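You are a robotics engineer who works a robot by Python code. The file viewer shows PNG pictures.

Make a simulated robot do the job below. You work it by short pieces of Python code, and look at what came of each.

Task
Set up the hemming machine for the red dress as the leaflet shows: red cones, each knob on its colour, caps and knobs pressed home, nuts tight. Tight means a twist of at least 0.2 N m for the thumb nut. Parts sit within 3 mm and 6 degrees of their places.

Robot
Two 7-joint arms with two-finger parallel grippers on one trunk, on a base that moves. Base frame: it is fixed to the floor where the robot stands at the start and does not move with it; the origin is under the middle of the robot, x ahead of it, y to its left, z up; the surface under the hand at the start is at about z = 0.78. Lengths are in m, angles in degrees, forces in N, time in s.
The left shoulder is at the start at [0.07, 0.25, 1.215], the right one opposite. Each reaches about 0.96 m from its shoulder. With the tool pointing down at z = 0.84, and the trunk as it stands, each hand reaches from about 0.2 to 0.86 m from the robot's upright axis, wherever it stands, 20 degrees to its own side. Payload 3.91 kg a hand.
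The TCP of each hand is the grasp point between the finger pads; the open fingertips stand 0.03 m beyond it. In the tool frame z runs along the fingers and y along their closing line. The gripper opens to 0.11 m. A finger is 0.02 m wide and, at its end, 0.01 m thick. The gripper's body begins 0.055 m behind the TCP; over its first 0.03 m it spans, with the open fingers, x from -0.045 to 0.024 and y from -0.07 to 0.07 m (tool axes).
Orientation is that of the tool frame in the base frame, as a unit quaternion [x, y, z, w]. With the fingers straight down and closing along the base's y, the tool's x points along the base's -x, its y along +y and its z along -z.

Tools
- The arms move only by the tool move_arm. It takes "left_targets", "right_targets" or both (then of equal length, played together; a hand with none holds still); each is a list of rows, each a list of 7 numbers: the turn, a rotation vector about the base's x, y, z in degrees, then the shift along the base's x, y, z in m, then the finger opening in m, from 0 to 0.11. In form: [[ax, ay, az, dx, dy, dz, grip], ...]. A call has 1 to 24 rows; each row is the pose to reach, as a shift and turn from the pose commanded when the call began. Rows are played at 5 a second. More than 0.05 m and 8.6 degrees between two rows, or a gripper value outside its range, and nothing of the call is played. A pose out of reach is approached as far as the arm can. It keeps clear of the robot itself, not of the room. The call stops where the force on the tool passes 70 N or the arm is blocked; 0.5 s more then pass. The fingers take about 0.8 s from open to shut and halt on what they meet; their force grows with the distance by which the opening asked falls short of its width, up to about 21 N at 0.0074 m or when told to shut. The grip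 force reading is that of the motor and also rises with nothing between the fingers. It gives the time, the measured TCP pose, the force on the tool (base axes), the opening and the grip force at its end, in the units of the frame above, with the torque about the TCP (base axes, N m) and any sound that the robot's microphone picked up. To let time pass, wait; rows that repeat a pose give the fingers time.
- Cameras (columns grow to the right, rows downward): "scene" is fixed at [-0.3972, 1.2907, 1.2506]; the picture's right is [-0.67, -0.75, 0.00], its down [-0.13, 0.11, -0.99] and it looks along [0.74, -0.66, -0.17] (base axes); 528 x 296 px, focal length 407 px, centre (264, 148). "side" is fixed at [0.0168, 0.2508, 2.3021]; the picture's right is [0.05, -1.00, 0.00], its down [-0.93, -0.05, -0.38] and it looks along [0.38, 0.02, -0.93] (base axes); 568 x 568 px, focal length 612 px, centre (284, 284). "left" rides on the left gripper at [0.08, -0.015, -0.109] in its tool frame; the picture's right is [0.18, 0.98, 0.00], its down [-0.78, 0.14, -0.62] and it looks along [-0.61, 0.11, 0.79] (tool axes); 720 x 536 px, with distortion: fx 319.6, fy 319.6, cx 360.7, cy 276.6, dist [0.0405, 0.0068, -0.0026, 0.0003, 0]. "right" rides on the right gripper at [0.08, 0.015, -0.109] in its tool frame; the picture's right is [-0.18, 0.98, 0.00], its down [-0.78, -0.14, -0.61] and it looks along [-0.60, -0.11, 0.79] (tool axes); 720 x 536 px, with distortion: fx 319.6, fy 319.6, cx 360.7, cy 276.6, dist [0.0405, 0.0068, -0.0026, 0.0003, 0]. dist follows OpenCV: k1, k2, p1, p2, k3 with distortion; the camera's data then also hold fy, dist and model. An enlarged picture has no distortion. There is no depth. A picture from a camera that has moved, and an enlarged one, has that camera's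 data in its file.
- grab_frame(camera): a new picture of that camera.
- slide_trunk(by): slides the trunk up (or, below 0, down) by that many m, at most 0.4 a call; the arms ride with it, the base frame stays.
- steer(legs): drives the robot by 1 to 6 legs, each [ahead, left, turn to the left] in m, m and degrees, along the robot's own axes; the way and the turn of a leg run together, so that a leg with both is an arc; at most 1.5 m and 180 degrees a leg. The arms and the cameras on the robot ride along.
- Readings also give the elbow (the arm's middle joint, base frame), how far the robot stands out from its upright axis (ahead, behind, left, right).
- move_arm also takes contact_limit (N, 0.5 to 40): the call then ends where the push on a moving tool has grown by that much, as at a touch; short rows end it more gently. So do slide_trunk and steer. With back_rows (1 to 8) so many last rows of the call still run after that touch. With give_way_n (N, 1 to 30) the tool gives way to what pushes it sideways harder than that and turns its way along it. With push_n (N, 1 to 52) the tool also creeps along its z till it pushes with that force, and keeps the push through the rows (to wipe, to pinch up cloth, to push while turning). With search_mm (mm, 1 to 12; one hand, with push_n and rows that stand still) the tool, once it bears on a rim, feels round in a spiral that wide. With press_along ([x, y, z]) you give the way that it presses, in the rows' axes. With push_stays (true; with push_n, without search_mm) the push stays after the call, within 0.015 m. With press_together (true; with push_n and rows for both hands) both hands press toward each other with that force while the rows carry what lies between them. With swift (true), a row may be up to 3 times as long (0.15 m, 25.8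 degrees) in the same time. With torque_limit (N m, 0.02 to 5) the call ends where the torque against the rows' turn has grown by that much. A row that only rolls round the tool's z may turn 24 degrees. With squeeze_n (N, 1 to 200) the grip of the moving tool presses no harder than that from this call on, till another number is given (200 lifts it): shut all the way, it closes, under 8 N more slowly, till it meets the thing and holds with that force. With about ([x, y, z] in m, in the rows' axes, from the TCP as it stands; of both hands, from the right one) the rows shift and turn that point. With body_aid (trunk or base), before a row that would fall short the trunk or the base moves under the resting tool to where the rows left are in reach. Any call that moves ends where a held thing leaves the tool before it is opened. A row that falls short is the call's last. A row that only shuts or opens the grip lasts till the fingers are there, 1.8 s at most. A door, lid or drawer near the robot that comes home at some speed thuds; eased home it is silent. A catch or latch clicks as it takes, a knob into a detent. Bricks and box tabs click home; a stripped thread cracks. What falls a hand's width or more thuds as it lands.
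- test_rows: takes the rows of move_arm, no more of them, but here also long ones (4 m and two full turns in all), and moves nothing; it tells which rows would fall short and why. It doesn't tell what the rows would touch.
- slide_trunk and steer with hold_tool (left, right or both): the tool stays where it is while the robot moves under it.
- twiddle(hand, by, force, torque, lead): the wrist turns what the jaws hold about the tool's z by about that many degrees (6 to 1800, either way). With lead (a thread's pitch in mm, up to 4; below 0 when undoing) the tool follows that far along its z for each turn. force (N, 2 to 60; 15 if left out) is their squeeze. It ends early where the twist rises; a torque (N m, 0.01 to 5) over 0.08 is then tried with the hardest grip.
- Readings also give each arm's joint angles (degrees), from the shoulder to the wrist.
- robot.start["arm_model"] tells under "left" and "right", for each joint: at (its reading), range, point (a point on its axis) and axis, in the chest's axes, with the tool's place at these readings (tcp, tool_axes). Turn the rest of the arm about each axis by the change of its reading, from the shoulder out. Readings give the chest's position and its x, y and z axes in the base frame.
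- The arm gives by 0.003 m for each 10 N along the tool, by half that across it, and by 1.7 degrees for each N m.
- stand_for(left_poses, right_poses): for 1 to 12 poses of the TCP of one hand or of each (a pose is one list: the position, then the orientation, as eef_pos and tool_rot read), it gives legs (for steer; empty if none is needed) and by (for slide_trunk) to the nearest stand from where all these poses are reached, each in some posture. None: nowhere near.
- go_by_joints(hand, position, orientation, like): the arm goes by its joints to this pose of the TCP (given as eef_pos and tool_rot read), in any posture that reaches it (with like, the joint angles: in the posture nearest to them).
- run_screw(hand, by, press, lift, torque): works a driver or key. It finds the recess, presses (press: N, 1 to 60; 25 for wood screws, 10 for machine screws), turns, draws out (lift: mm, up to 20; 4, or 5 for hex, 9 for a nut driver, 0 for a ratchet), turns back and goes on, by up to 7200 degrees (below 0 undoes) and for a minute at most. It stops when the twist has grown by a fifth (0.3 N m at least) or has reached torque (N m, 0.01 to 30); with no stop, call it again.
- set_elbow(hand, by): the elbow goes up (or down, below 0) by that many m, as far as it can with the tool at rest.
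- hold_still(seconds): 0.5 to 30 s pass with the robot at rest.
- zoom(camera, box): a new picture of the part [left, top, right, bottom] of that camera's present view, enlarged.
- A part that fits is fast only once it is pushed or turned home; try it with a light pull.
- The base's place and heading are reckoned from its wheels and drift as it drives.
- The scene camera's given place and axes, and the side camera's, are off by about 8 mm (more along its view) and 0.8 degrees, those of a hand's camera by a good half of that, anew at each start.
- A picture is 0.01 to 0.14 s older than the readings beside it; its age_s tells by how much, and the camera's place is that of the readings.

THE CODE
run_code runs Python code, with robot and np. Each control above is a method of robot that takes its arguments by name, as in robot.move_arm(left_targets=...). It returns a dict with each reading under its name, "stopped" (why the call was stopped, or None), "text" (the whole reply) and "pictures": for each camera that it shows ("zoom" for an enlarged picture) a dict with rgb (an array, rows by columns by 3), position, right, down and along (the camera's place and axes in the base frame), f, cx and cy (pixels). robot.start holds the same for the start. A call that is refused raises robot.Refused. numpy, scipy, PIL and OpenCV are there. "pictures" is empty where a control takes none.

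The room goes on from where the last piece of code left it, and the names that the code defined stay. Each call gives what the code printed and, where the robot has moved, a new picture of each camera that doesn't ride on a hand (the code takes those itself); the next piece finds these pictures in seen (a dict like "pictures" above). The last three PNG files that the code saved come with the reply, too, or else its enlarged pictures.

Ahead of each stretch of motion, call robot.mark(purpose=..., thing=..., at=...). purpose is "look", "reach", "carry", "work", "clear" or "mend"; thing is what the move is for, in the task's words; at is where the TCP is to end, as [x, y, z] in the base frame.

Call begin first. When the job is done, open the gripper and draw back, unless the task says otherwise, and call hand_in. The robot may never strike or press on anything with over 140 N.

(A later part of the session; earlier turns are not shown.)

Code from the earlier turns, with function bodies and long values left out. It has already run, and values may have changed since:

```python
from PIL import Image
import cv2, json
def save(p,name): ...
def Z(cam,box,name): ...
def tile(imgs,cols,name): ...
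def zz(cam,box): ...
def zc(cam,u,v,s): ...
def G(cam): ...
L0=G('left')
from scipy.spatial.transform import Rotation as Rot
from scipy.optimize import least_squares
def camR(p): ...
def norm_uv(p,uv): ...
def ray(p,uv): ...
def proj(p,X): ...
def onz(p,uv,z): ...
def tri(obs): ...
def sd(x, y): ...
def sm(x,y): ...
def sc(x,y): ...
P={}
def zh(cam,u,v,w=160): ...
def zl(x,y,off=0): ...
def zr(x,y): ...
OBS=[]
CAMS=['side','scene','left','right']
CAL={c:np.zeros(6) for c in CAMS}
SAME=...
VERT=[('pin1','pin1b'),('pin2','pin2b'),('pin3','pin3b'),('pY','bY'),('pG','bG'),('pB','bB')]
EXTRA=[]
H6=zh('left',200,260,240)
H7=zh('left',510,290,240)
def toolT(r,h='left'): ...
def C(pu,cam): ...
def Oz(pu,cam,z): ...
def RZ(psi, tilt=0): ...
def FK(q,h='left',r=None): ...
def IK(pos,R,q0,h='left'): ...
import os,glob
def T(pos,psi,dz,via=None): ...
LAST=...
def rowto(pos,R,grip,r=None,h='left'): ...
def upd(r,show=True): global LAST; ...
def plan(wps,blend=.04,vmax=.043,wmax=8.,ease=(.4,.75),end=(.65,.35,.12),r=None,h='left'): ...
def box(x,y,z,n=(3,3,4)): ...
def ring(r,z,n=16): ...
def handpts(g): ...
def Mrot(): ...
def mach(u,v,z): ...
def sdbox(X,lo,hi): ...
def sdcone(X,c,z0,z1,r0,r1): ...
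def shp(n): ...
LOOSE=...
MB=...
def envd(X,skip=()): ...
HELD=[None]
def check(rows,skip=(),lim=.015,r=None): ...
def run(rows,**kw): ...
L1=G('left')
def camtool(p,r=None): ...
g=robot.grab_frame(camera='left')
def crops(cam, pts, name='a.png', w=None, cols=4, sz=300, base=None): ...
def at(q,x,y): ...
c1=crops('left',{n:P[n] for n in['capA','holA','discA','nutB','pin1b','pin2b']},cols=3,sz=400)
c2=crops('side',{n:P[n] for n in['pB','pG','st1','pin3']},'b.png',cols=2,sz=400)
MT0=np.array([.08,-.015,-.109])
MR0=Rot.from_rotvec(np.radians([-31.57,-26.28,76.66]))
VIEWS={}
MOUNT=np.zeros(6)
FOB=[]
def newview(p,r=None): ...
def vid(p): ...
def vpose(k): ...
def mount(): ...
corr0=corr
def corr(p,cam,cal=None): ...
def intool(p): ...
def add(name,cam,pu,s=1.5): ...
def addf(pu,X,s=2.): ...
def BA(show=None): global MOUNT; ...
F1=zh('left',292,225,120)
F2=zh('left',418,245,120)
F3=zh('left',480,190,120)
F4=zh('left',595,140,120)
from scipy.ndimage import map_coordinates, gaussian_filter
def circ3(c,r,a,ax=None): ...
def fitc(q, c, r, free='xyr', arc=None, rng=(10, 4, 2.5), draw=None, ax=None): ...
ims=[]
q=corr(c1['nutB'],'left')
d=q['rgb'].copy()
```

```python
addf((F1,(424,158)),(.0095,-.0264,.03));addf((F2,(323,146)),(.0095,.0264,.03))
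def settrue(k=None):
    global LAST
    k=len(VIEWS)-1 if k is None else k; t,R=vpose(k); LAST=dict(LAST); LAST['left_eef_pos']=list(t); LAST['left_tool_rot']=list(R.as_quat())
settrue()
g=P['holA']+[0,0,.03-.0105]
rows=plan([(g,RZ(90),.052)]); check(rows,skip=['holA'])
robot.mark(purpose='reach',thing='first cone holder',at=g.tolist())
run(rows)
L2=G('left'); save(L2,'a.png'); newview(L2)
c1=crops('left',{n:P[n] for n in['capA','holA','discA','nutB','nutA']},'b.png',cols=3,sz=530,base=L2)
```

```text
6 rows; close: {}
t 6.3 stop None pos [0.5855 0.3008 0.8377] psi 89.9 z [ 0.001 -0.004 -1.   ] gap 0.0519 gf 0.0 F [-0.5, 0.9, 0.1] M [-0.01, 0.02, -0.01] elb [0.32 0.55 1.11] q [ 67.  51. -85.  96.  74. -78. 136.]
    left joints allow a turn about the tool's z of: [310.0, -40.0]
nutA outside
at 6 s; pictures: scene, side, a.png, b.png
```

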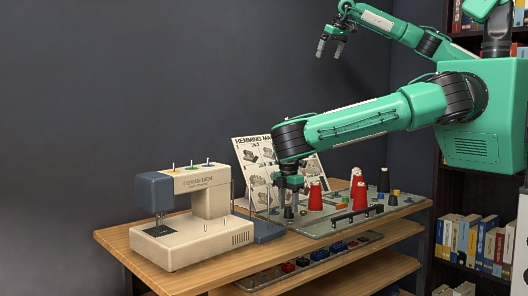

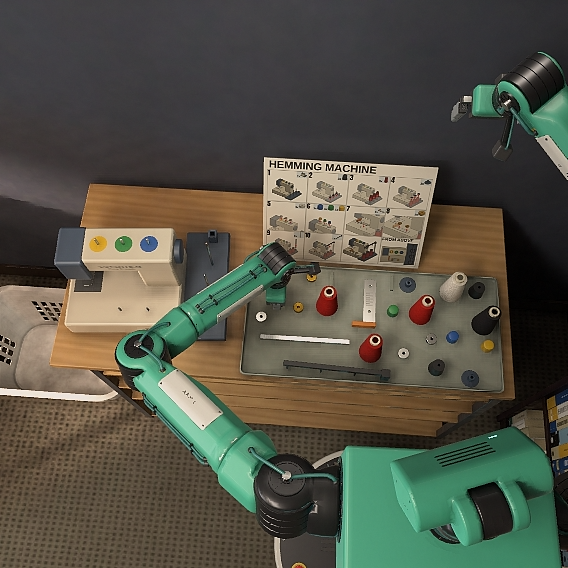

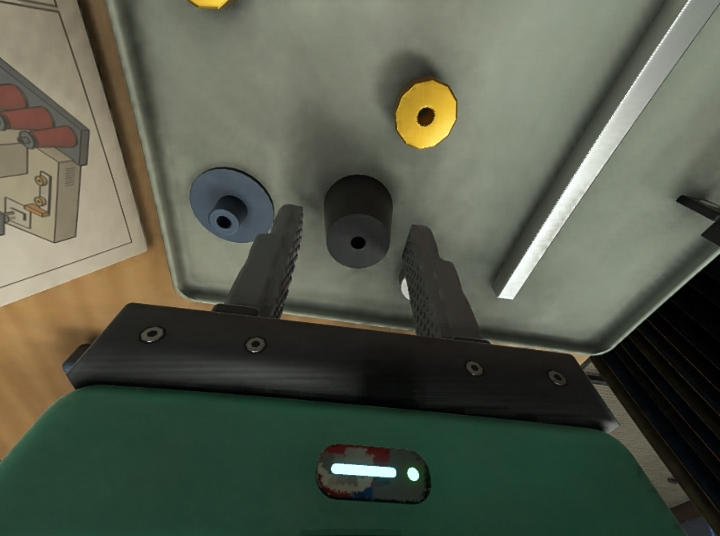

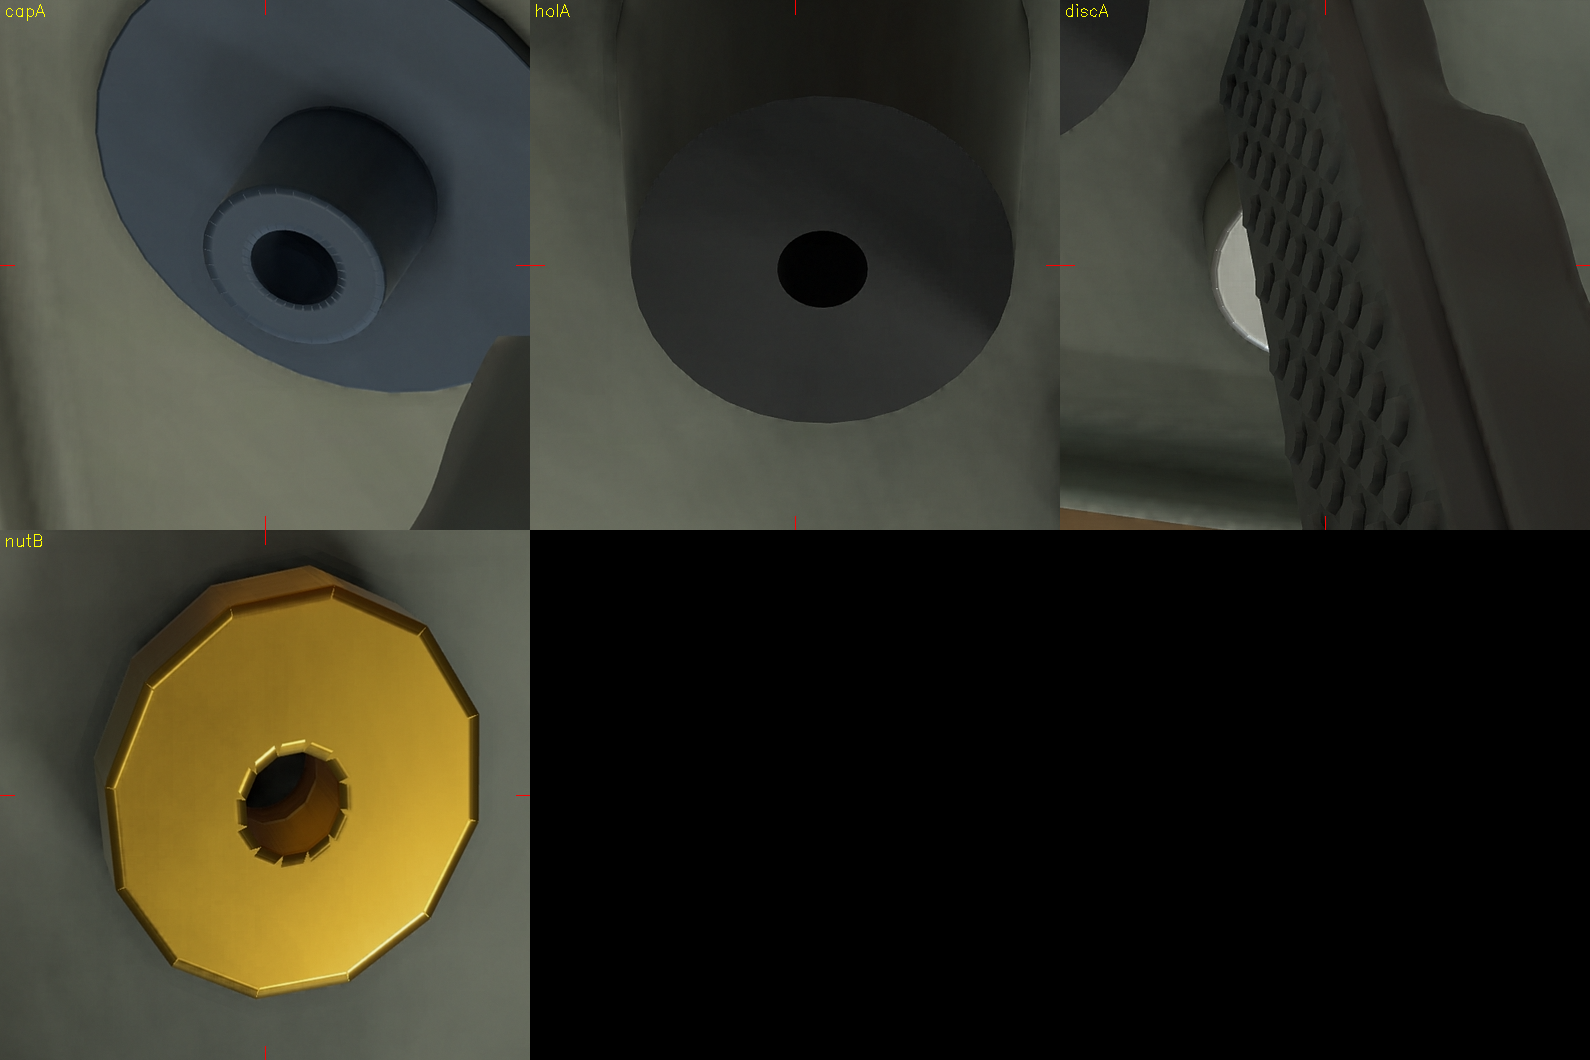

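```python
for n,xy in dict(capA=(294.5,267.5),holA=(822.5,269),nutB=(293.5,803)).items(): add(n,'left',at(c1[n],*xy),1.5)
BA(['capA','holA','nutB','discA','pin1','pin2','pin3','pin1b'])
print(camtool(L2))
t,R=vpose(len(VIEWS)-1); print('holder in tool',R.inv().apply(P['holA']-t), 'tool z',R.as_matrix()[:,2])
q=corr(c1['holA'],'left'); print(fitc(q,P['holA'],.015),fitc(q,P['holA'],.0035))
```

```text
mount [-0.21  0.16  0.27] [0.  2.7 0.8] +- [0.14 0.14 0.12] [0.4 0.4 0.4] finger res mm [0.31 0.21 0.15 0.24 0.14 0.16]
 view 0 true-eef [-0.1  0.2  0.8] [ 0.11 -0.01 -0.03] true-cam [-1.7  0.1 -1.4] [ 0.03 -0.02 -0.12] true-fk [ 3.4  1.3 -2.8]
 view 1 true-eef [-0.3 -0.4 -0.2] [ 0.01 -0.01 -0.1 ] true-cam [-0.5  1.  -0.2] [-0.    0.07 -0.01] true-fk [ 2.9  0.5 -2.5]
 view 2 true-eef [ 1.4 -0.1  0.9] [ 0.04 -0.06 -0.02] true-cam [ 1.4 -0.1 -1.4] [-0.07  0.04  0.06] true-fk [ 3.8 -0.9 -3.1]
capA [0.6534 0.3113 0.7996] [0.7 0.7 1.2] ['si0.1', 'sc0.7', 'le0.2', 'ri0.2', 'le0.0', 'le0.0']
holA [0.5855 0.3005 0.8176] [0.6 0.6 1.1] ['si0.2', 'sc0.1', 'le0.0', 'ri0.2', 'le0.1', 'le0.0']
nutB [0.5653 0.2466 0.7962] [0.7 0.6 1.2] ['si0.3', 'sc0.1', 'le0.1', 'ri0.2', 'le0.0', 'le0.0']
discA [0.5369 0.3422 0.7901] [0.7 0.7 1.2] ['si0.1', 'sc0.5', 'le0.1', 'le0.0']
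pin1 [0.5017 0.4729 0.9353] [0.7 0.8 1. ] ['si0.2', 'sc0.4', 'le0.5']
pin2 [0.5866 0.4769 0.9353] [0.7 0.8 1. ] ['si0.3', 'sc0.5', 'le0.1']
pin3 [0.6715 0.4807 0.9353] [0.9 0.8 1. ] ['si0.1', 'sc0.3', 'le0.1']
pin1b [0.5016 0.4727 0.805 ] [0.7 0.8 1.2] ['si0.3', 'sc0.7', 'le0.8', 'le0.1']
(array([ 0.0803, -0.0147, -0.1112]), array([-31.5551, -26.4587,  76.6809]))
holder in tool [0.0001 0.0015 0.0211] tool z [ 0.0024 -0.0035 -1.    ]
(array([0.5854, 0.3005, 0.8176, 0.0151]), 0.26, 120) (array([0.5854, 0.3005, 0.8176, 0.0035]), 0.24, 120)
at 6 s; pictures: none, as the robot has not moved
```

```python
settrue()
def grasp(d=(0,0,0),pre=None,sq=12):
    rows=[]
    if pre is not None: rows.append([0,0,0,*d,pre])
    rows.append([0,0,0,*d,0.0])
    return run(rows,squeeze_n=sq)
def heldcyl(top,hh,r0,r1,ax=(0,0,1)): # in tool frame: top centre, height, bottom and top radius
    ax=np.array(ax,float); return np.vstack([circ3(np.array(top)+ax*hh*t,r1+(r0-r1)*t,np.linspace(0,6.28,16),ax) for t in np.linspace(0,1,6)])
t,M=toolT(LAST); d=P['holA']-t; d[2]=0
r=grasp(d,.044,12)
assert .027<r['left_finger_gap']<.036
LOOSE.pop('holA'); HELD[0]=heldcyl([0,0,.021],.036,.0193,.015)
t,M=toolT(LAST); tgt=np.r_[P['pin1'][:2],P['pin1'][2]+.057+.008]
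rows=plan([(t+[0,0,.10],None,None,.06),(tgt+[.012,-.035,.025],RZ(90),None,.05),(tgt+[0,0,.022],None,None,.015),(tgt,)])
b=check(rows,lim=.02)
assert all(v[0]>.005 for k,v in b.items() if k[1]!='tray')
robot.mark(purpose='carry',thing='first cone holder',at=[*P['pin1'][:2],.884])
run(rows)
L3=G('left'); save(L3,'a.png'); newview(L3)
t,R=vpose(len(VIEWS)-1)
c1=crops('left',{**{n:P[n] for n in['pin1b','pin2b','pin2','pin3','pin3b']},'hold':t+R.apply([0,0,.021])},'b.png',cols=3,sz=450,base=L3)
c2=crops('scene',{'pin1':P['pin1']+[0,0,.015]},'c.png',sz=290)
```

```text
t 7.9 stop None pos [0.5855 0.3003 0.8386] psi 90.2 z [ 0.004 -0.001 -1.   ] gap 0.0317 gf 11.8 F [-0.4, 0.5, 0.8] M [0.01, 0.0, -0.02] elb [0.32 0.55 1.11] q [ 67.  51. -85.  96.  74. -78. 137.]
    left joints allow a turn about the tool's z of: [310.0, -40.0]
11 rows; close: {'held-tray': (4.4, 0), 'held-pin1': (18.2, 10)}
t 10.6 stop None pos [0.5017 0.4749 0.9992] psi 89.7 z [-0.001  0.001 -1.   ] gap 0.0317 gf 12.2 F [0.1, 0.4, -0.6] M [-0.02, -0.03, 0.04] elb [0.17 0.64 1.2 ] q [ 74.  79. -76. 109.  86. -90. 119.]
    left joints allow a turn about the tool's z of: [290.0, -50.0]
at 11 s; pictures: scene, side, a.png, b.png, c.png
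```

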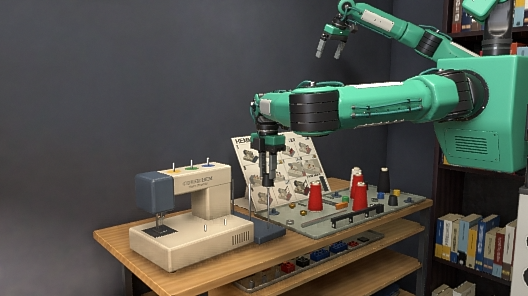

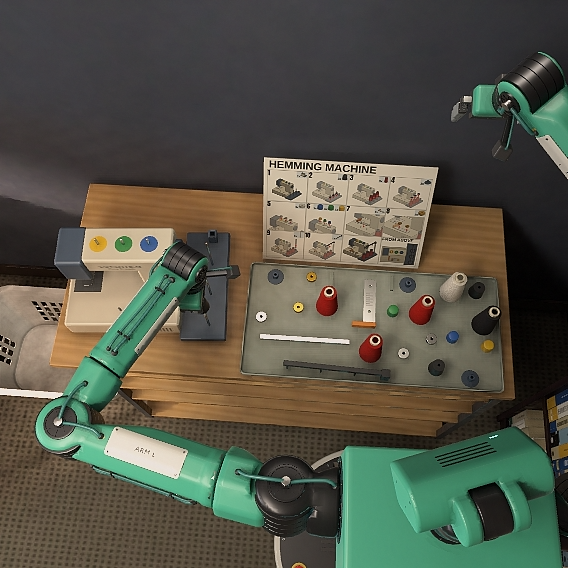

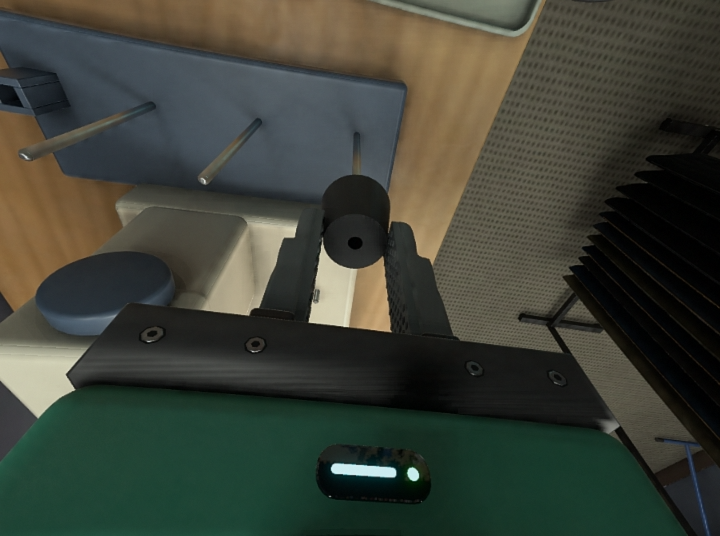

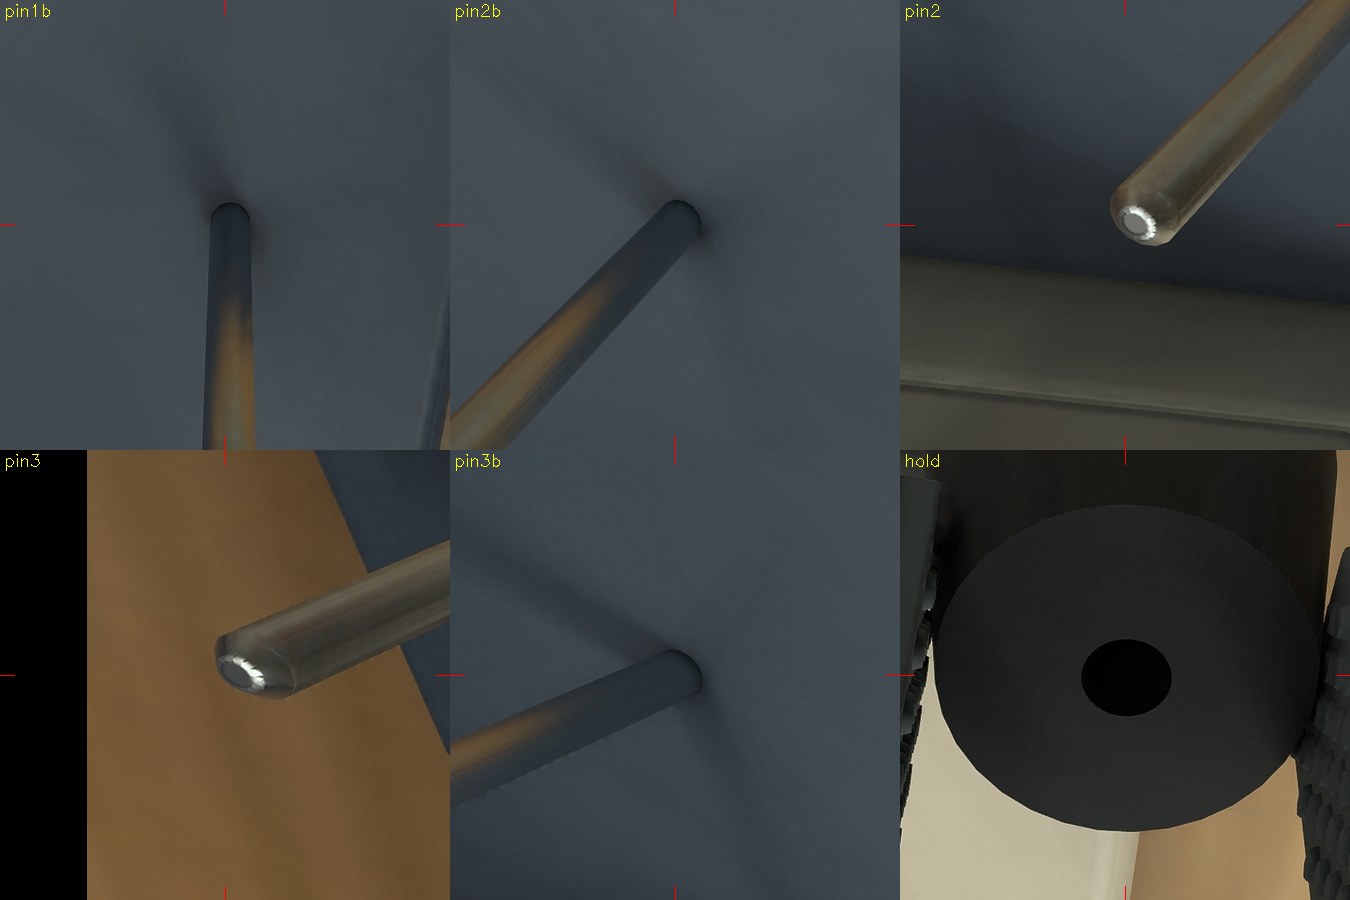

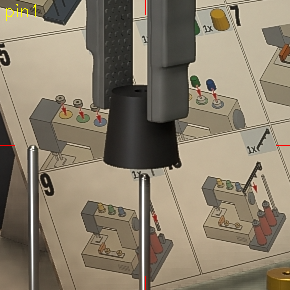

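```python
for n,xy in dict(pin1b=(230,221),pin2b=(680.5,219.5),pin2=(1134.5,223),pin3=(238,675),pin3b=(682,671.5)).items(): add(n,'left',at(c1[n],*xy),2)
BA(['pin1','pin2','pin3','pin1b','pin2b','pin3b'])
def heldholder(name='a.png',top0=(0,0,.021),ax0=(0,0,1)):
    ax0=np.array(ax0,float); u,v=proj(intool(G('left')),np.array(top0)+ax0*.016)[0]; p=zh('left',u,v,150); q=intool(p); d=p['rgb'].copy()
    a,e1,_=fitc(q,top0,.0035,'xy',draw=None,ax=ax0,rng=(25,8,3))
    a,e1,_=fitc(q,a[:3],.0151,'xyz',draw=d,ax=ax0)
    b,e2,_=fitc(q,a[:3]+ax0*.036,.0193,'xy',arc=[(-80,80)],draw=d,ax=ax0,rng=(16,6,3))
    Image.fromarray(d).save(name); ax=b[:3]-a[:3]; ax/=np.linalg.norm(ax)
    print('top',a,e1,'bottom',b,e2,'axis',ax); return a[:3],b[:3],ax
ht,hb,hax=heldholder()
t,R=vpose(len(VIEWS)-1); print('bottom - pin tip mm',(t+R.apply(hb)-P['pin1'])*1000,'top',(t+R.apply(ht)-P['pin1'])*1000)
q=corr(c2['pin1'],'scene'); print(proj(q,[P['pin1'],t+R.apply(hb)]))
K1=zh('left',60,90,120); K2=zh('left',110,290,180); tile([K1['rgb'],K2['rgb']],2,'b.png')
Image.fromarray(c2['pin1']['rgb'][120:220,90:200]).resize((880,800),Image.BICUBIC).save('c.png')
```

```text
mount [-0.28  0.17  0.26] [0.2 2.6 0.9] +- [0.11 0.13 0.11] [0.4 0.4 0.4] finger res mm [0.32 0.2  0.13 0.27 0.14 0.15]
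 view 0 true-eef [-0.4  0.2  0.6] [ 0.09  0.04 -0.01] true-cam [-2.   0.1 -1.5] [ 0.02  0.04 -0.11] true-fk [ 3.   1.3 -2.9]
 view 1 true-eef [-0.4 -0.5 -0.3] [-0.01 -0.   -0.09] true-cam [-0.6  0.9 -0.4] [-0.03  0.08  0.  ] true-fk [ 2.8  0.4 -2.6]
 view 2 true-eef [ 1.2 -0.1  0.9] [ 0.04 -0.06 -0.02] true-cam [ 1.2 -0.1 -1.5] [-0.07  0.04  0.06] true-fk [ 3.6 -0.9 -3.2]
 view 3 true-eef [-0.1 -0.5  0.7] [0.12 0.03 0.02] true-cam [ 1.8  1.4 -0.6] [ 0.03 -0.04 -0.07] true-fk [ 3.9  1.1 -2.4]
pin1 [0.5014 0.4728 0.9354] [0.6 0.6 0.9] ['si0.3', 'sc0.5', 'le0.4']
pin2 [0.5863 0.4768 0.9354] [0.6 0.6 0.9] ['si0.3', 'sc0.6', 'le0.1', 'le0.0']
pin3 [0.671  0.4808 0.9354] [0.8 0.7 0.8] ['si0.3', 'sc0.4', 'le0.1', 'le0.0']
pin1b [0.5013 0.4727 0.8051] [0.6 0.6 1.1] ['si0.3', 'sc0.8', 'le0.8', 'le0.1', 'le0.0']
pin2b [0.5863 0.4768 0.805 ] [0.6 0.6 1.1] ['si0.3', 'le0.2', 'le0.1', 'le0.2']
pin3b [0.671  0.4808 0.805 ] [0.8 0.7 1.1] ['si0.1', 'le0.2', 'le0.1']
top [-0.0001  0.0002  0.0209  0.0151] 0.26 bottom [-0.0001  0.0002  0.0569  0.0193] 0.29 axis [-0.0005  0.0005  1.    ]
bottom - pin tip mm [-0.1392  1.9906  7.6735] top [-0.0501  1.8448 43.6731]
[[145.1099 173.4588]
 [142.3894 159.508 ]]
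at 11 s; pictures: a.png, b.png, c.png
```

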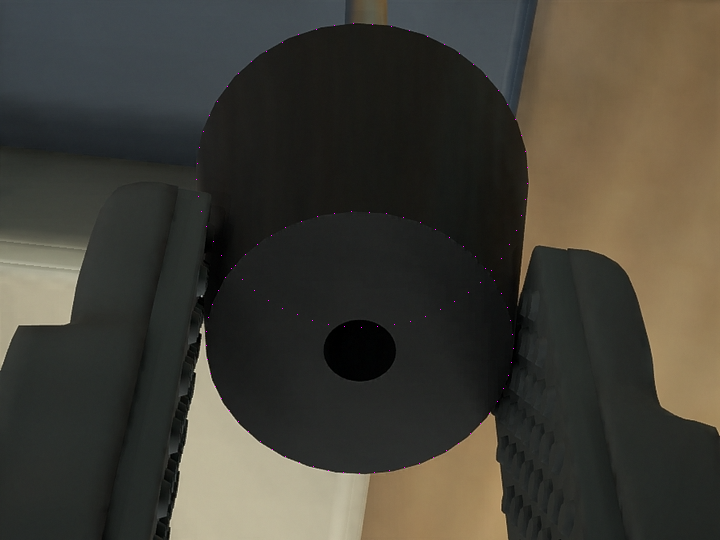

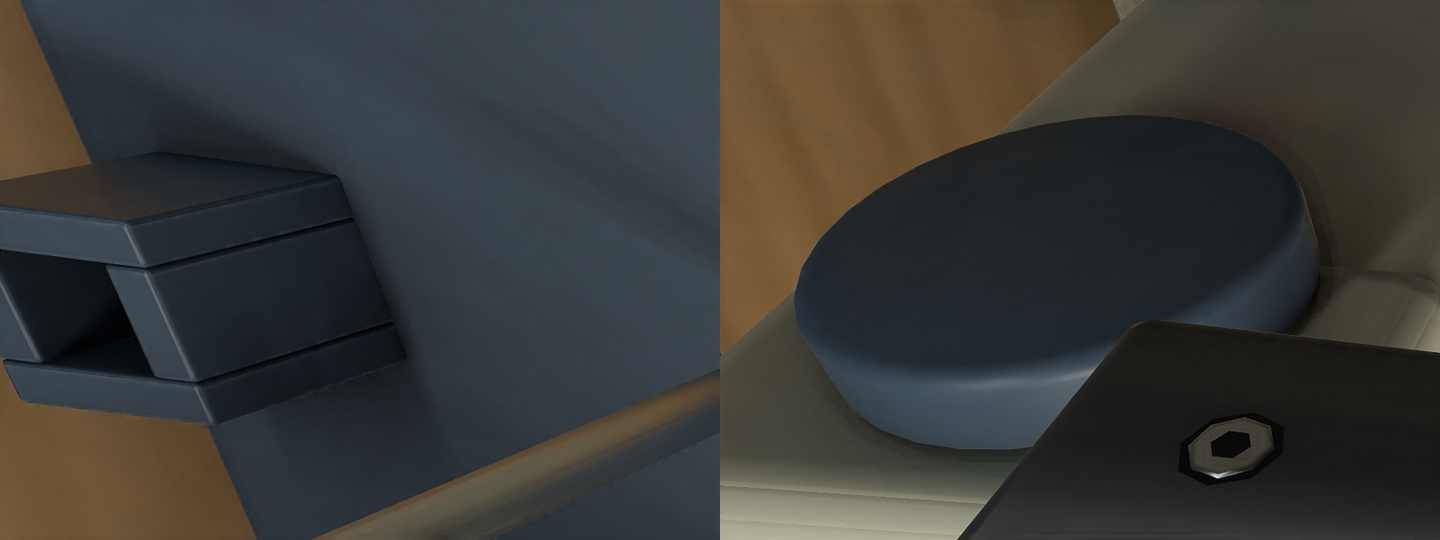

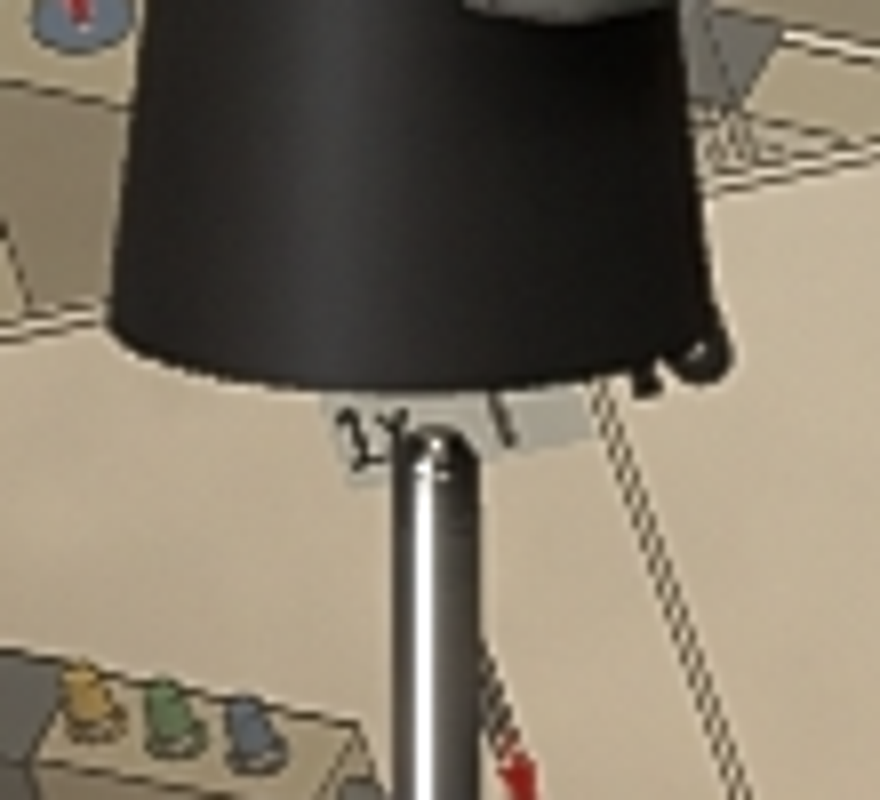

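```python
settrue()
dx,dy=.0001,-.0021
r=run([[0,0,0,dx,dy,-.003,0],[0,0,0,dx,dy,-.008,0],[0,0,0,dx,dy,-.016,0],[0,0,0,dx,dy,-.026,0]],contact_limit=5)
L4=G('left'); newview(L4); t,R=vpose(len(VIEWS)-1)
c1=crops('left',{**{n:P[n] for n in['pin1b','pin2b','pin2','pin3b']}},'b.png',cols=4,sz=300,base=L4)
ht,hb,hax=heldholder()
```

```text
t 12.1 stop None pos [0.5004 0.4719 0.9751] psi 89.8 z [-0.001  0.004 -1.   ] gap 0.0317 gf 12.2 F [0.1, 1.1, -0.3] M [0.05, -0.04, 0.04] elb [0.17 0.64 1.19] q [ 72.  78. -77. 109.  85. -87. 120.]
    left joints allow a turn about the tool's z of: [290.0, -50.0]
top [0.     0.0001 0.0207 0.0151] 0.3 bottom [-0.0001  0.0001  0.0567  0.0193] 0.25 axis [-0.004  -0.0001  1.    ]
at 12 s; pictures: scene, side, b.png, a.png
```

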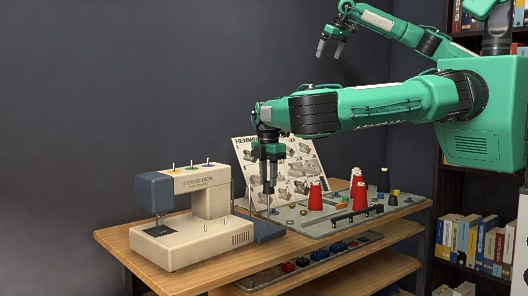

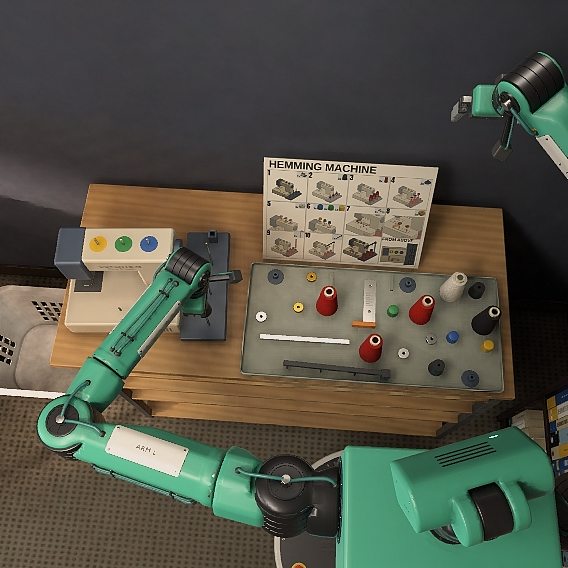

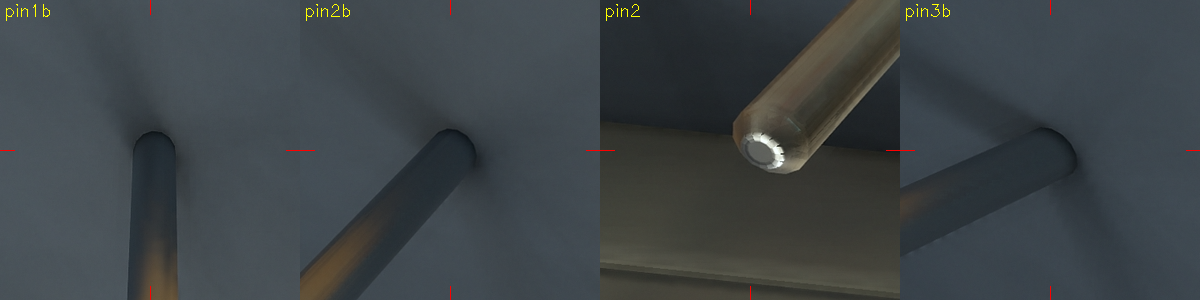

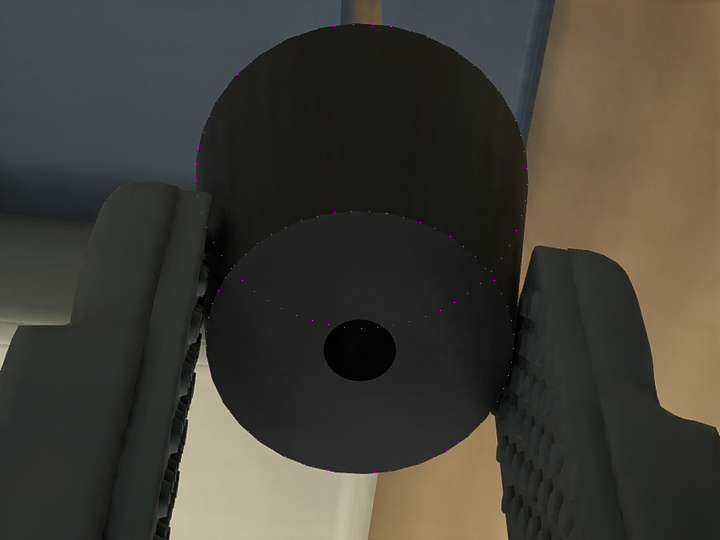

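```python
for n,xy in dict(pin1b=(154,152),pin2b=(454,150),pin2=(760,153),pin3b=(1054,151)).items(): add(n,'left',at(c1[n],*xy),2)
BA([]); settrue(); t,M=toolT(LAST); print(t)
rows=plan([(np.r_[P['pin1'][:2],P['pin1'][2]-.055+.004],)],vmax=.022,end=(.7,.4,.15))
r=run(rows)
print(r['left_ft_force'])
if np.linalg.norm(r['left_ft_force'])<6:
    robot.mark(purpose='clear',thing='first cone holder',at=r['left_eef_pos'])
    run([[0,0,0,0,0,0,.046]])
L5=G('left'); save(L5,'a.png'); newview(L5)
c2=crops('scene',{'hol':P['pin1b']+[0,0,.03],'palm':P['pin1']+[0,0,.01]},'b.png',sz=290)
HB=zz('scene',[235,140,323,190]); save(HB,'c.png')
```

```text
mount [-0.3   0.19  0.26] [0.3 2.5 0.9] +- [0.11 0.12 0.1 ] [0.4 0.3 0.4] finger res mm [0.32 0.2  0.12 0.28 0.14 0.14]
 view 0 true-eef [-0.6  0.3  0.6] [ 0.08  0.06 -0.02] true-cam [-2.2  0.1 -1.5] [ 0.01  0.05 -0.11] true-fk [ 2.8  1.3 -2.9]
 view 1 true-eef [-0.5 -0.5 -0.4] [-0.02  0.   -0.09] true-cam [-0.7  1.  -0.4] [-0.03  0.08  0.  ] true-fk [ 2.7  0.4 -2.6]
 view 2 true-eef [ 1.1 -0.1  0.8] [ 0.05 -0.05 -0.02] true-cam [ 1.1 -0.1 -1.6] [-0.07  0.04  0.06] true-fk [ 3.5 -0.9 -3.2]
 view 3 true-eef [-0.3 -0.4  0.7] [0.12 0.01 0.01] true-cam [ 1.5  1.4 -0.7] [ 0.02 -0.06 -0.08] true-fk [ 3.6  1.2 -2.4]
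 view 4 true-eef [ 0.7 -0.4  0.5] [0.02 0.04 0.03] true-cam [ 0.   0.5 -1. ] [ 0.02  0.01 -0.01] true-fk [ 3.3  1.3 -3.1]
[0.5011 0.4715 0.9756]
t 13.8 stop None pos [0.5013 0.4722 0.8836] psi 89.8 z [-0.001  0.001 -1.   ] gap 0.0309 gf 10.9 F [2.2, -1.7, 1.9] M [-0.06, -0.1, 0.02] elb [0.18 0.63 1.17] q [ 63.  76. -80. 105.  79. -76. 120.]
    left joints allow a turn about the tool's z of: [290.0, -50.0]
[2.2, -1.7, 1.9]
t 14.4 stop None pos [0.5008 0.4727 0.8836] psi 89.8 z [-0.001  0.004 -1.   ] gap 0.0457 gf 0.1 F [0.6, -2.8, 4.4] M [0.11, 0.05, -0.02] elb [0.18 0.63 1.17] q [ 63.  76. -80. 105.  79. -76. 120.]
    left joints allow a turn about the tool's z of: [290.0, -50.0]
at 14 s; pictures: scene, side, a.png, b.png, c.png
```

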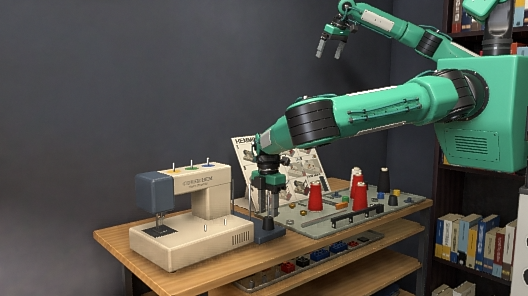

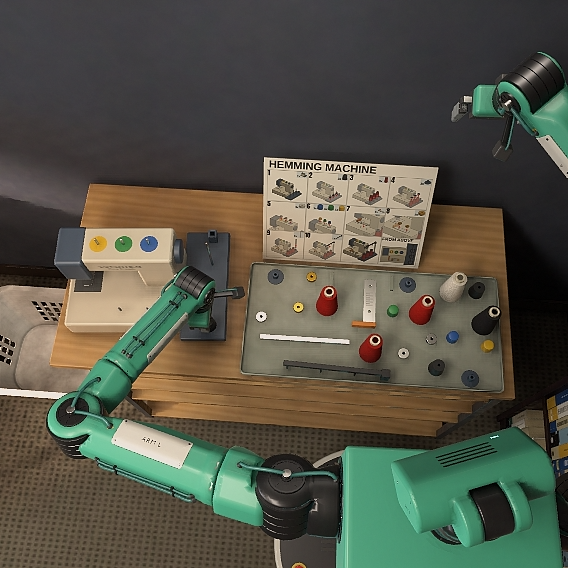

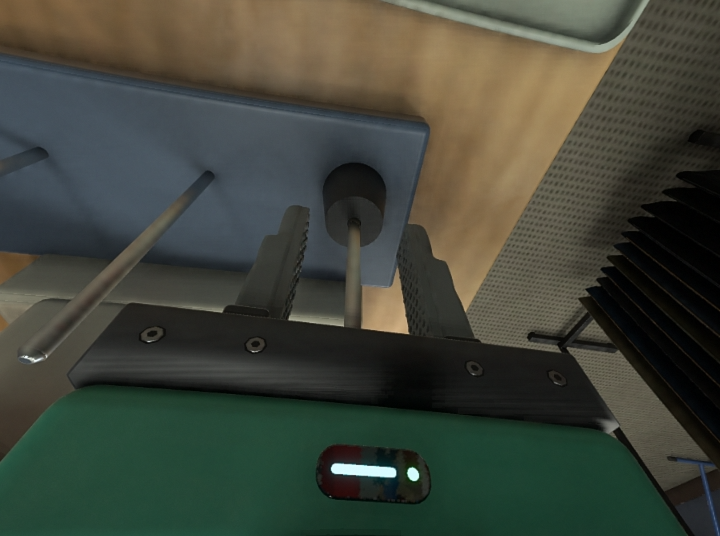

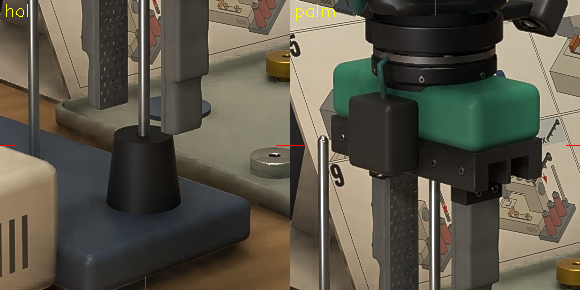

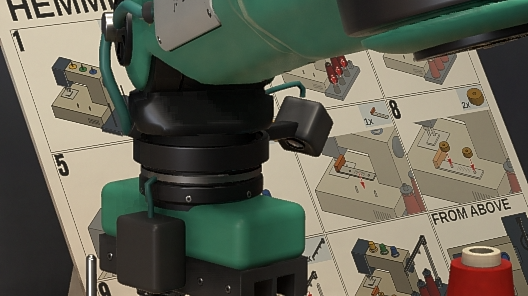

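```python
def handpts(g):
    f=np.vstack([box((-.01,.01),(g/2,g/2+.01),(.005,.03)),box((-.012,.012),(g/2,g/2+.016),(-.055,.005),(3,3,8))])
    return {'finger':np.vstack([f,f*[1,-1,1]]),'body':np.vstack([box((-.025,.024),(-.056,.056),(-.1,-.052),(7,15,5)),box((-.046,-.024),(-.018,.018),(-.095,-.052),(3,5,5))]),
      'cam':box((.066,.104),(-.033,.003),(-.135,-.098),(4,4,3)),'wrist':np.vstack([ring(.048,z) for z in np.linspace(-.12,-.24,5)])}
def armcheck(rows):
    p0,M0=toolT(LAST); q=np.array(LAST['left_joint angles']); worst=(1,None); emax=0
    for i,v in enumerate(rows):
        q,e=IK(p0+v[3:6]-[.0033,.0005,-.0028],Rot.from_rotvec(np.radians(v[:3]))*Rot.from_matrix(M0),q); emax=max(emax,e); J=FK(q)[2]
        X=np.vstack([np.linspace(J[1],J[3],8),np.linspace(J[3],J[5],10)]); d=envd(X); k=min(d,key=d.get)
        if d[k]-.06<worst[0]: worst=(round(d[k]-.06,3),k,i)
    print('arm',worst,'ik err %.1f'%emax,'q',q.round(0),'elbow',J[3].round(2))
def tcp_for(top,depth,R):  # TCP so that the fingertips' middle is on the part's axis, depth below its top
    return np.array(top)-[0,0,depth]-.03*R.as_matrix()[:,2]
# handwheel
qk=corr(K2,'left'); pts=[(75,300),(130,200),(280,133),(420,115),(540,150),(578,205),(480,305),(330,365),(200,366),(110,335)]
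def fw(x):
    c=mach(.05,x[0],x[1]); n=Mrot()[:,1]; out=[]
    for uv in pts:
        o,d=ray(qk,uv); out.append(np.linalg.norm(o+d*((c-o)@n)/(d@n)-c)-x[2])
    return out
MYAW=np.degrees(np.arctan2(*(P['pin3']-P['pin1'])[[1,0]])); s=least_squares(fw,[.05,.95,.032]); print('wheel v,z,r',s.x,np.abs(s.fun).max(),MYAW)
HELD[0]=None; LOOSE['hol1']=np.r_[P['pin1'][:2],.841]
t,M=toolT(LAST); Rg=RZ(60,-9); g=tcp_for(P['holC'],.011,Rg)
rows=plan([(t+[0,0,.03],None,None,.015),(t+[-.005,-.08,.07],None,.052,.05),(g+[.01,.10,.115],RZ(63,-8),None,.06),(g+[0,0,.075],Rg,None,.04),(g,)])
check(rows,skip=['holC']); armcheck(rows); print(robot.test_rows(left_targets=rows.tolist())['text'])
```

```text
wheel v,z,r [0.0538 0.9625 0.0286] 0.0011914327948082046 2.7176411920122727
19 rows; close: {'body-pin1': (4.5, 0)}
arm (np.float64(0.089), 'column', 0) ik err 0.0 q [ 66.  -0. -96.  96.  62. -95. 158.] elbow [0.43 0.23 1.06]
every row is in reach
at 14 s; pictures: scene, side
```

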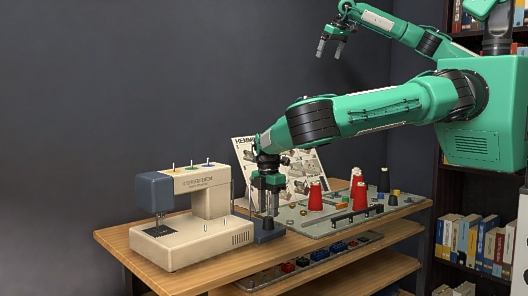

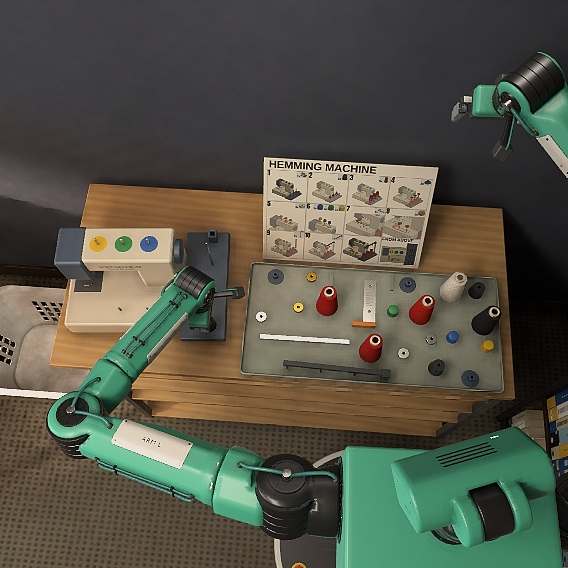

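```python
MB['wheel']=([.018,.051,.93],[.082,.07,.995])
Rg=RZ(60); g=tcp_for(P['holC'],.0105,Rg)
rows=plan([(t+[0,0,.03],None,None,.015),(t+[-.005,-.08,.07],None,.052,.05),(g+[.01,.10,.115],RZ(63),None,.06),(g+[0,0,.075],Rg,None,.04),(g,)])
check(rows,skip=['holC'])
robot.mark(purpose='reach',thing='second cone holder',at=g.tolist())
run(rows)
def look(pts,sz=400,cols=4,extra=None):
    p=G('left'); save(p,'a.png'); vid(p)
    return crops('left',{**{n:P[n] for n in pts},**(extra or {})},'b.png',cols=cols,sz=sz,base=p)
c1=look(['holC','capC','discB','discC','kB'],sz=450,cols=3)
```

```text
19 rows; close: {'body-pin1': (4.5, 0)}
t 19.2 stop None pos [ 0.4211 -0.1073  0.8358] psi 60.1 z [-0.004 -0.    -1.   ] gap 0.052 gf 0.0 F [0.2, -0.5, -0.1] M [0.01, 0.0, 0.01] elb [0.43 0.26 1.05] q [ 65.   5. -94.  98.  64. -88. 155.]
    left joints allow a turn about the tool's z of: [330.0, -40.0]
capC outside
at 19 s; pictures: scene, side, a.png, b.png
```

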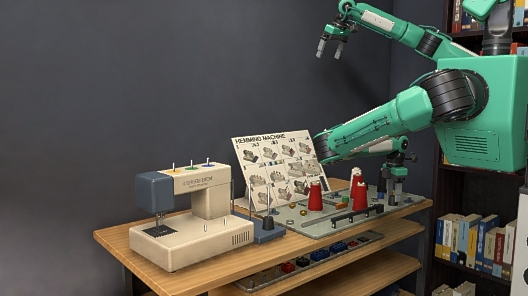

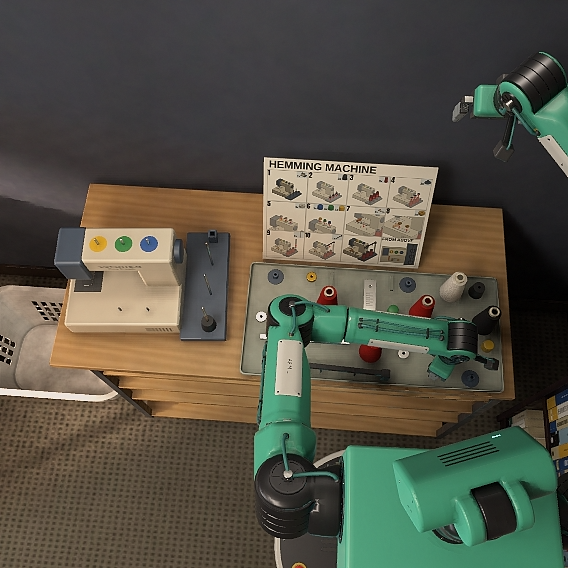

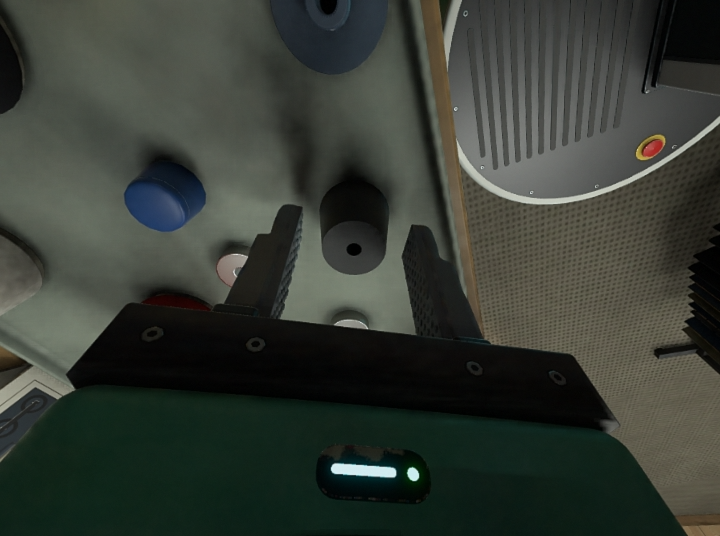

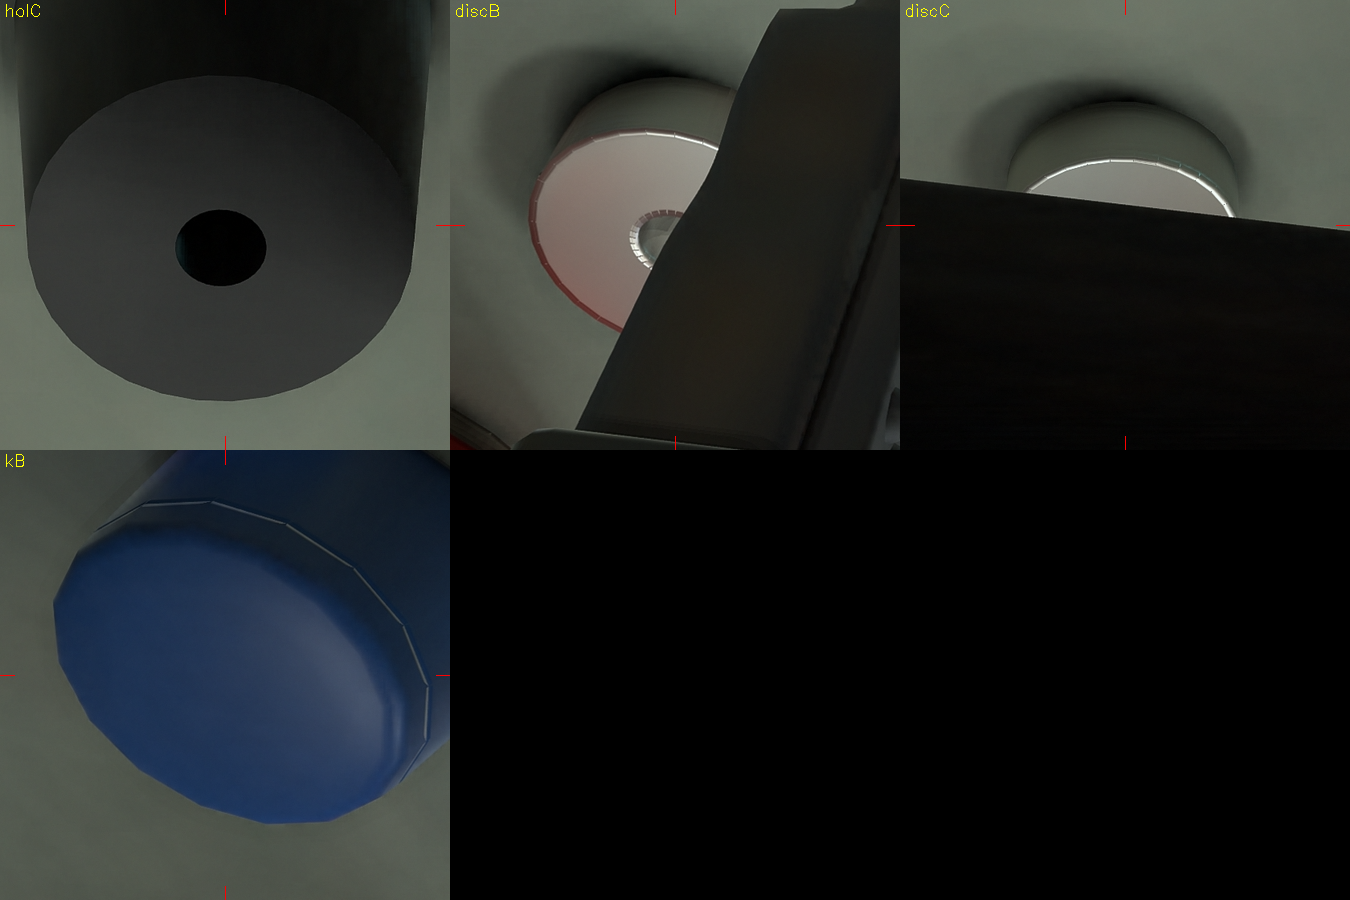

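```python
add('holC','left',at(c1['holC'],221,247.5)); add('discB','left',at(c1['discB'],667,242),4)
ht,hb,hax=heldholder(top0=(-.002,0,.02))
BA(['holC','holB','discB','capC','kB'])
c2=crops('scene',{'hol':P['pin1b']+[0,0,.036],'pin2':P['pin2']},'b.png',sz=290)
c3=crops('side',{'hol':P['pin1b']+[0,0,.036],'pin2':P['pin2'],'pin1':P['pin1'],'st2':P['st2']},'c.png',sz=290)
print(fitc(corr(c3['hol'],'side'),P['pin1b']+[0,0,.036],.015,'z',arc=[(90,270)]))
```

```text
top [-0.0018 -0.0001  0.0177  0.0151] 0.25 bottom [-0.0019 -0.0002  0.0537  0.0193] 0.5 axis [-0.0042 -0.002   1.    ]
mount [-0.31  0.21  0.23] [0.3 2.5 0.9] +- [0.1  0.12 0.09] [0.4 0.3 0.4] finger res mm [0.31 0.18 0.09 0.29 0.13 0.13]
 view 0 true-eef [-0.5  0.2  0.5] [ 0.07  0.05 -0.01] true-cam [-2.1 -0.  -1.7] [-0.    0.05 -0.1 ] true-fk [ 2.9  1.2 -3.1]
 view 1 true-eef [-0.5 -0.3 -0.2] [-0.    0.   -0.09] true-cam [-0.7  1.1 -0.3] [-0.01  0.08  0.01] true-fk [ 2.8  0.6 -2.5]
 view 2 true-eef [1.1 0.1 1.2] [ 0.05 -0.06 -0.01] true-cam [ 1.2  0.2 -1.2] [-0.06  0.04  0.06] true-fk [ 3.6 -0.7 -2.9]
 view 3 true-eef [-0.3 -0.5  0.8] [0.11 0.01 0.01] true-cam [ 1.6  1.3 -0.6] [ 0.02 -0.07 -0.08] true-fk [ 3.7  1.1 -2.3]
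 view 4 true-eef [ 0.8 -0.5  0.6] [0.02 0.03 0.03] true-cam [ 0.1  0.4 -0.9] [ 0.01  0.01 -0.01] true-fk [ 3.4  1.2 -3. ]
 view 6 true-eef [-0.1 -0.6 -0.3] [-0.08 -0.01 -0.02] true-cam [-0.6  0.8 -0.6] [0.12 0.06 0.04] true-fk [ 3.4  2.2 -2.1]
holC [ 0.4218 -0.1068  0.8182] [0.7 0.8 0.9] ['si0.3', 'sc1.0', 'le0.0']
holB [ 0.635  -0.2205  0.8182] [1.  1.  0.9] ['si0.5', 'ri0.4']
discB [ 0.498  -0.0982  0.7909] [0.8 0.7 0.9] ['si0.2', 'sc0.8', 'ri0.2', 'le0.1']
capC [ 0.3993 -0.1913  0.8002] [1.1 1.1 1. ] ['si0.2', 'sc1.5']
kB [ 0.5051 -0.1507  0.8048] [0.9 0.9 1.3] ['si1.2', 'sc1.0', 'ri0.4']
(array([0.5012, 0.4726, 0.8417, 0.015 ]), 1.0, 57)
at 19 s; pictures: a.png, b.png, c.png
```

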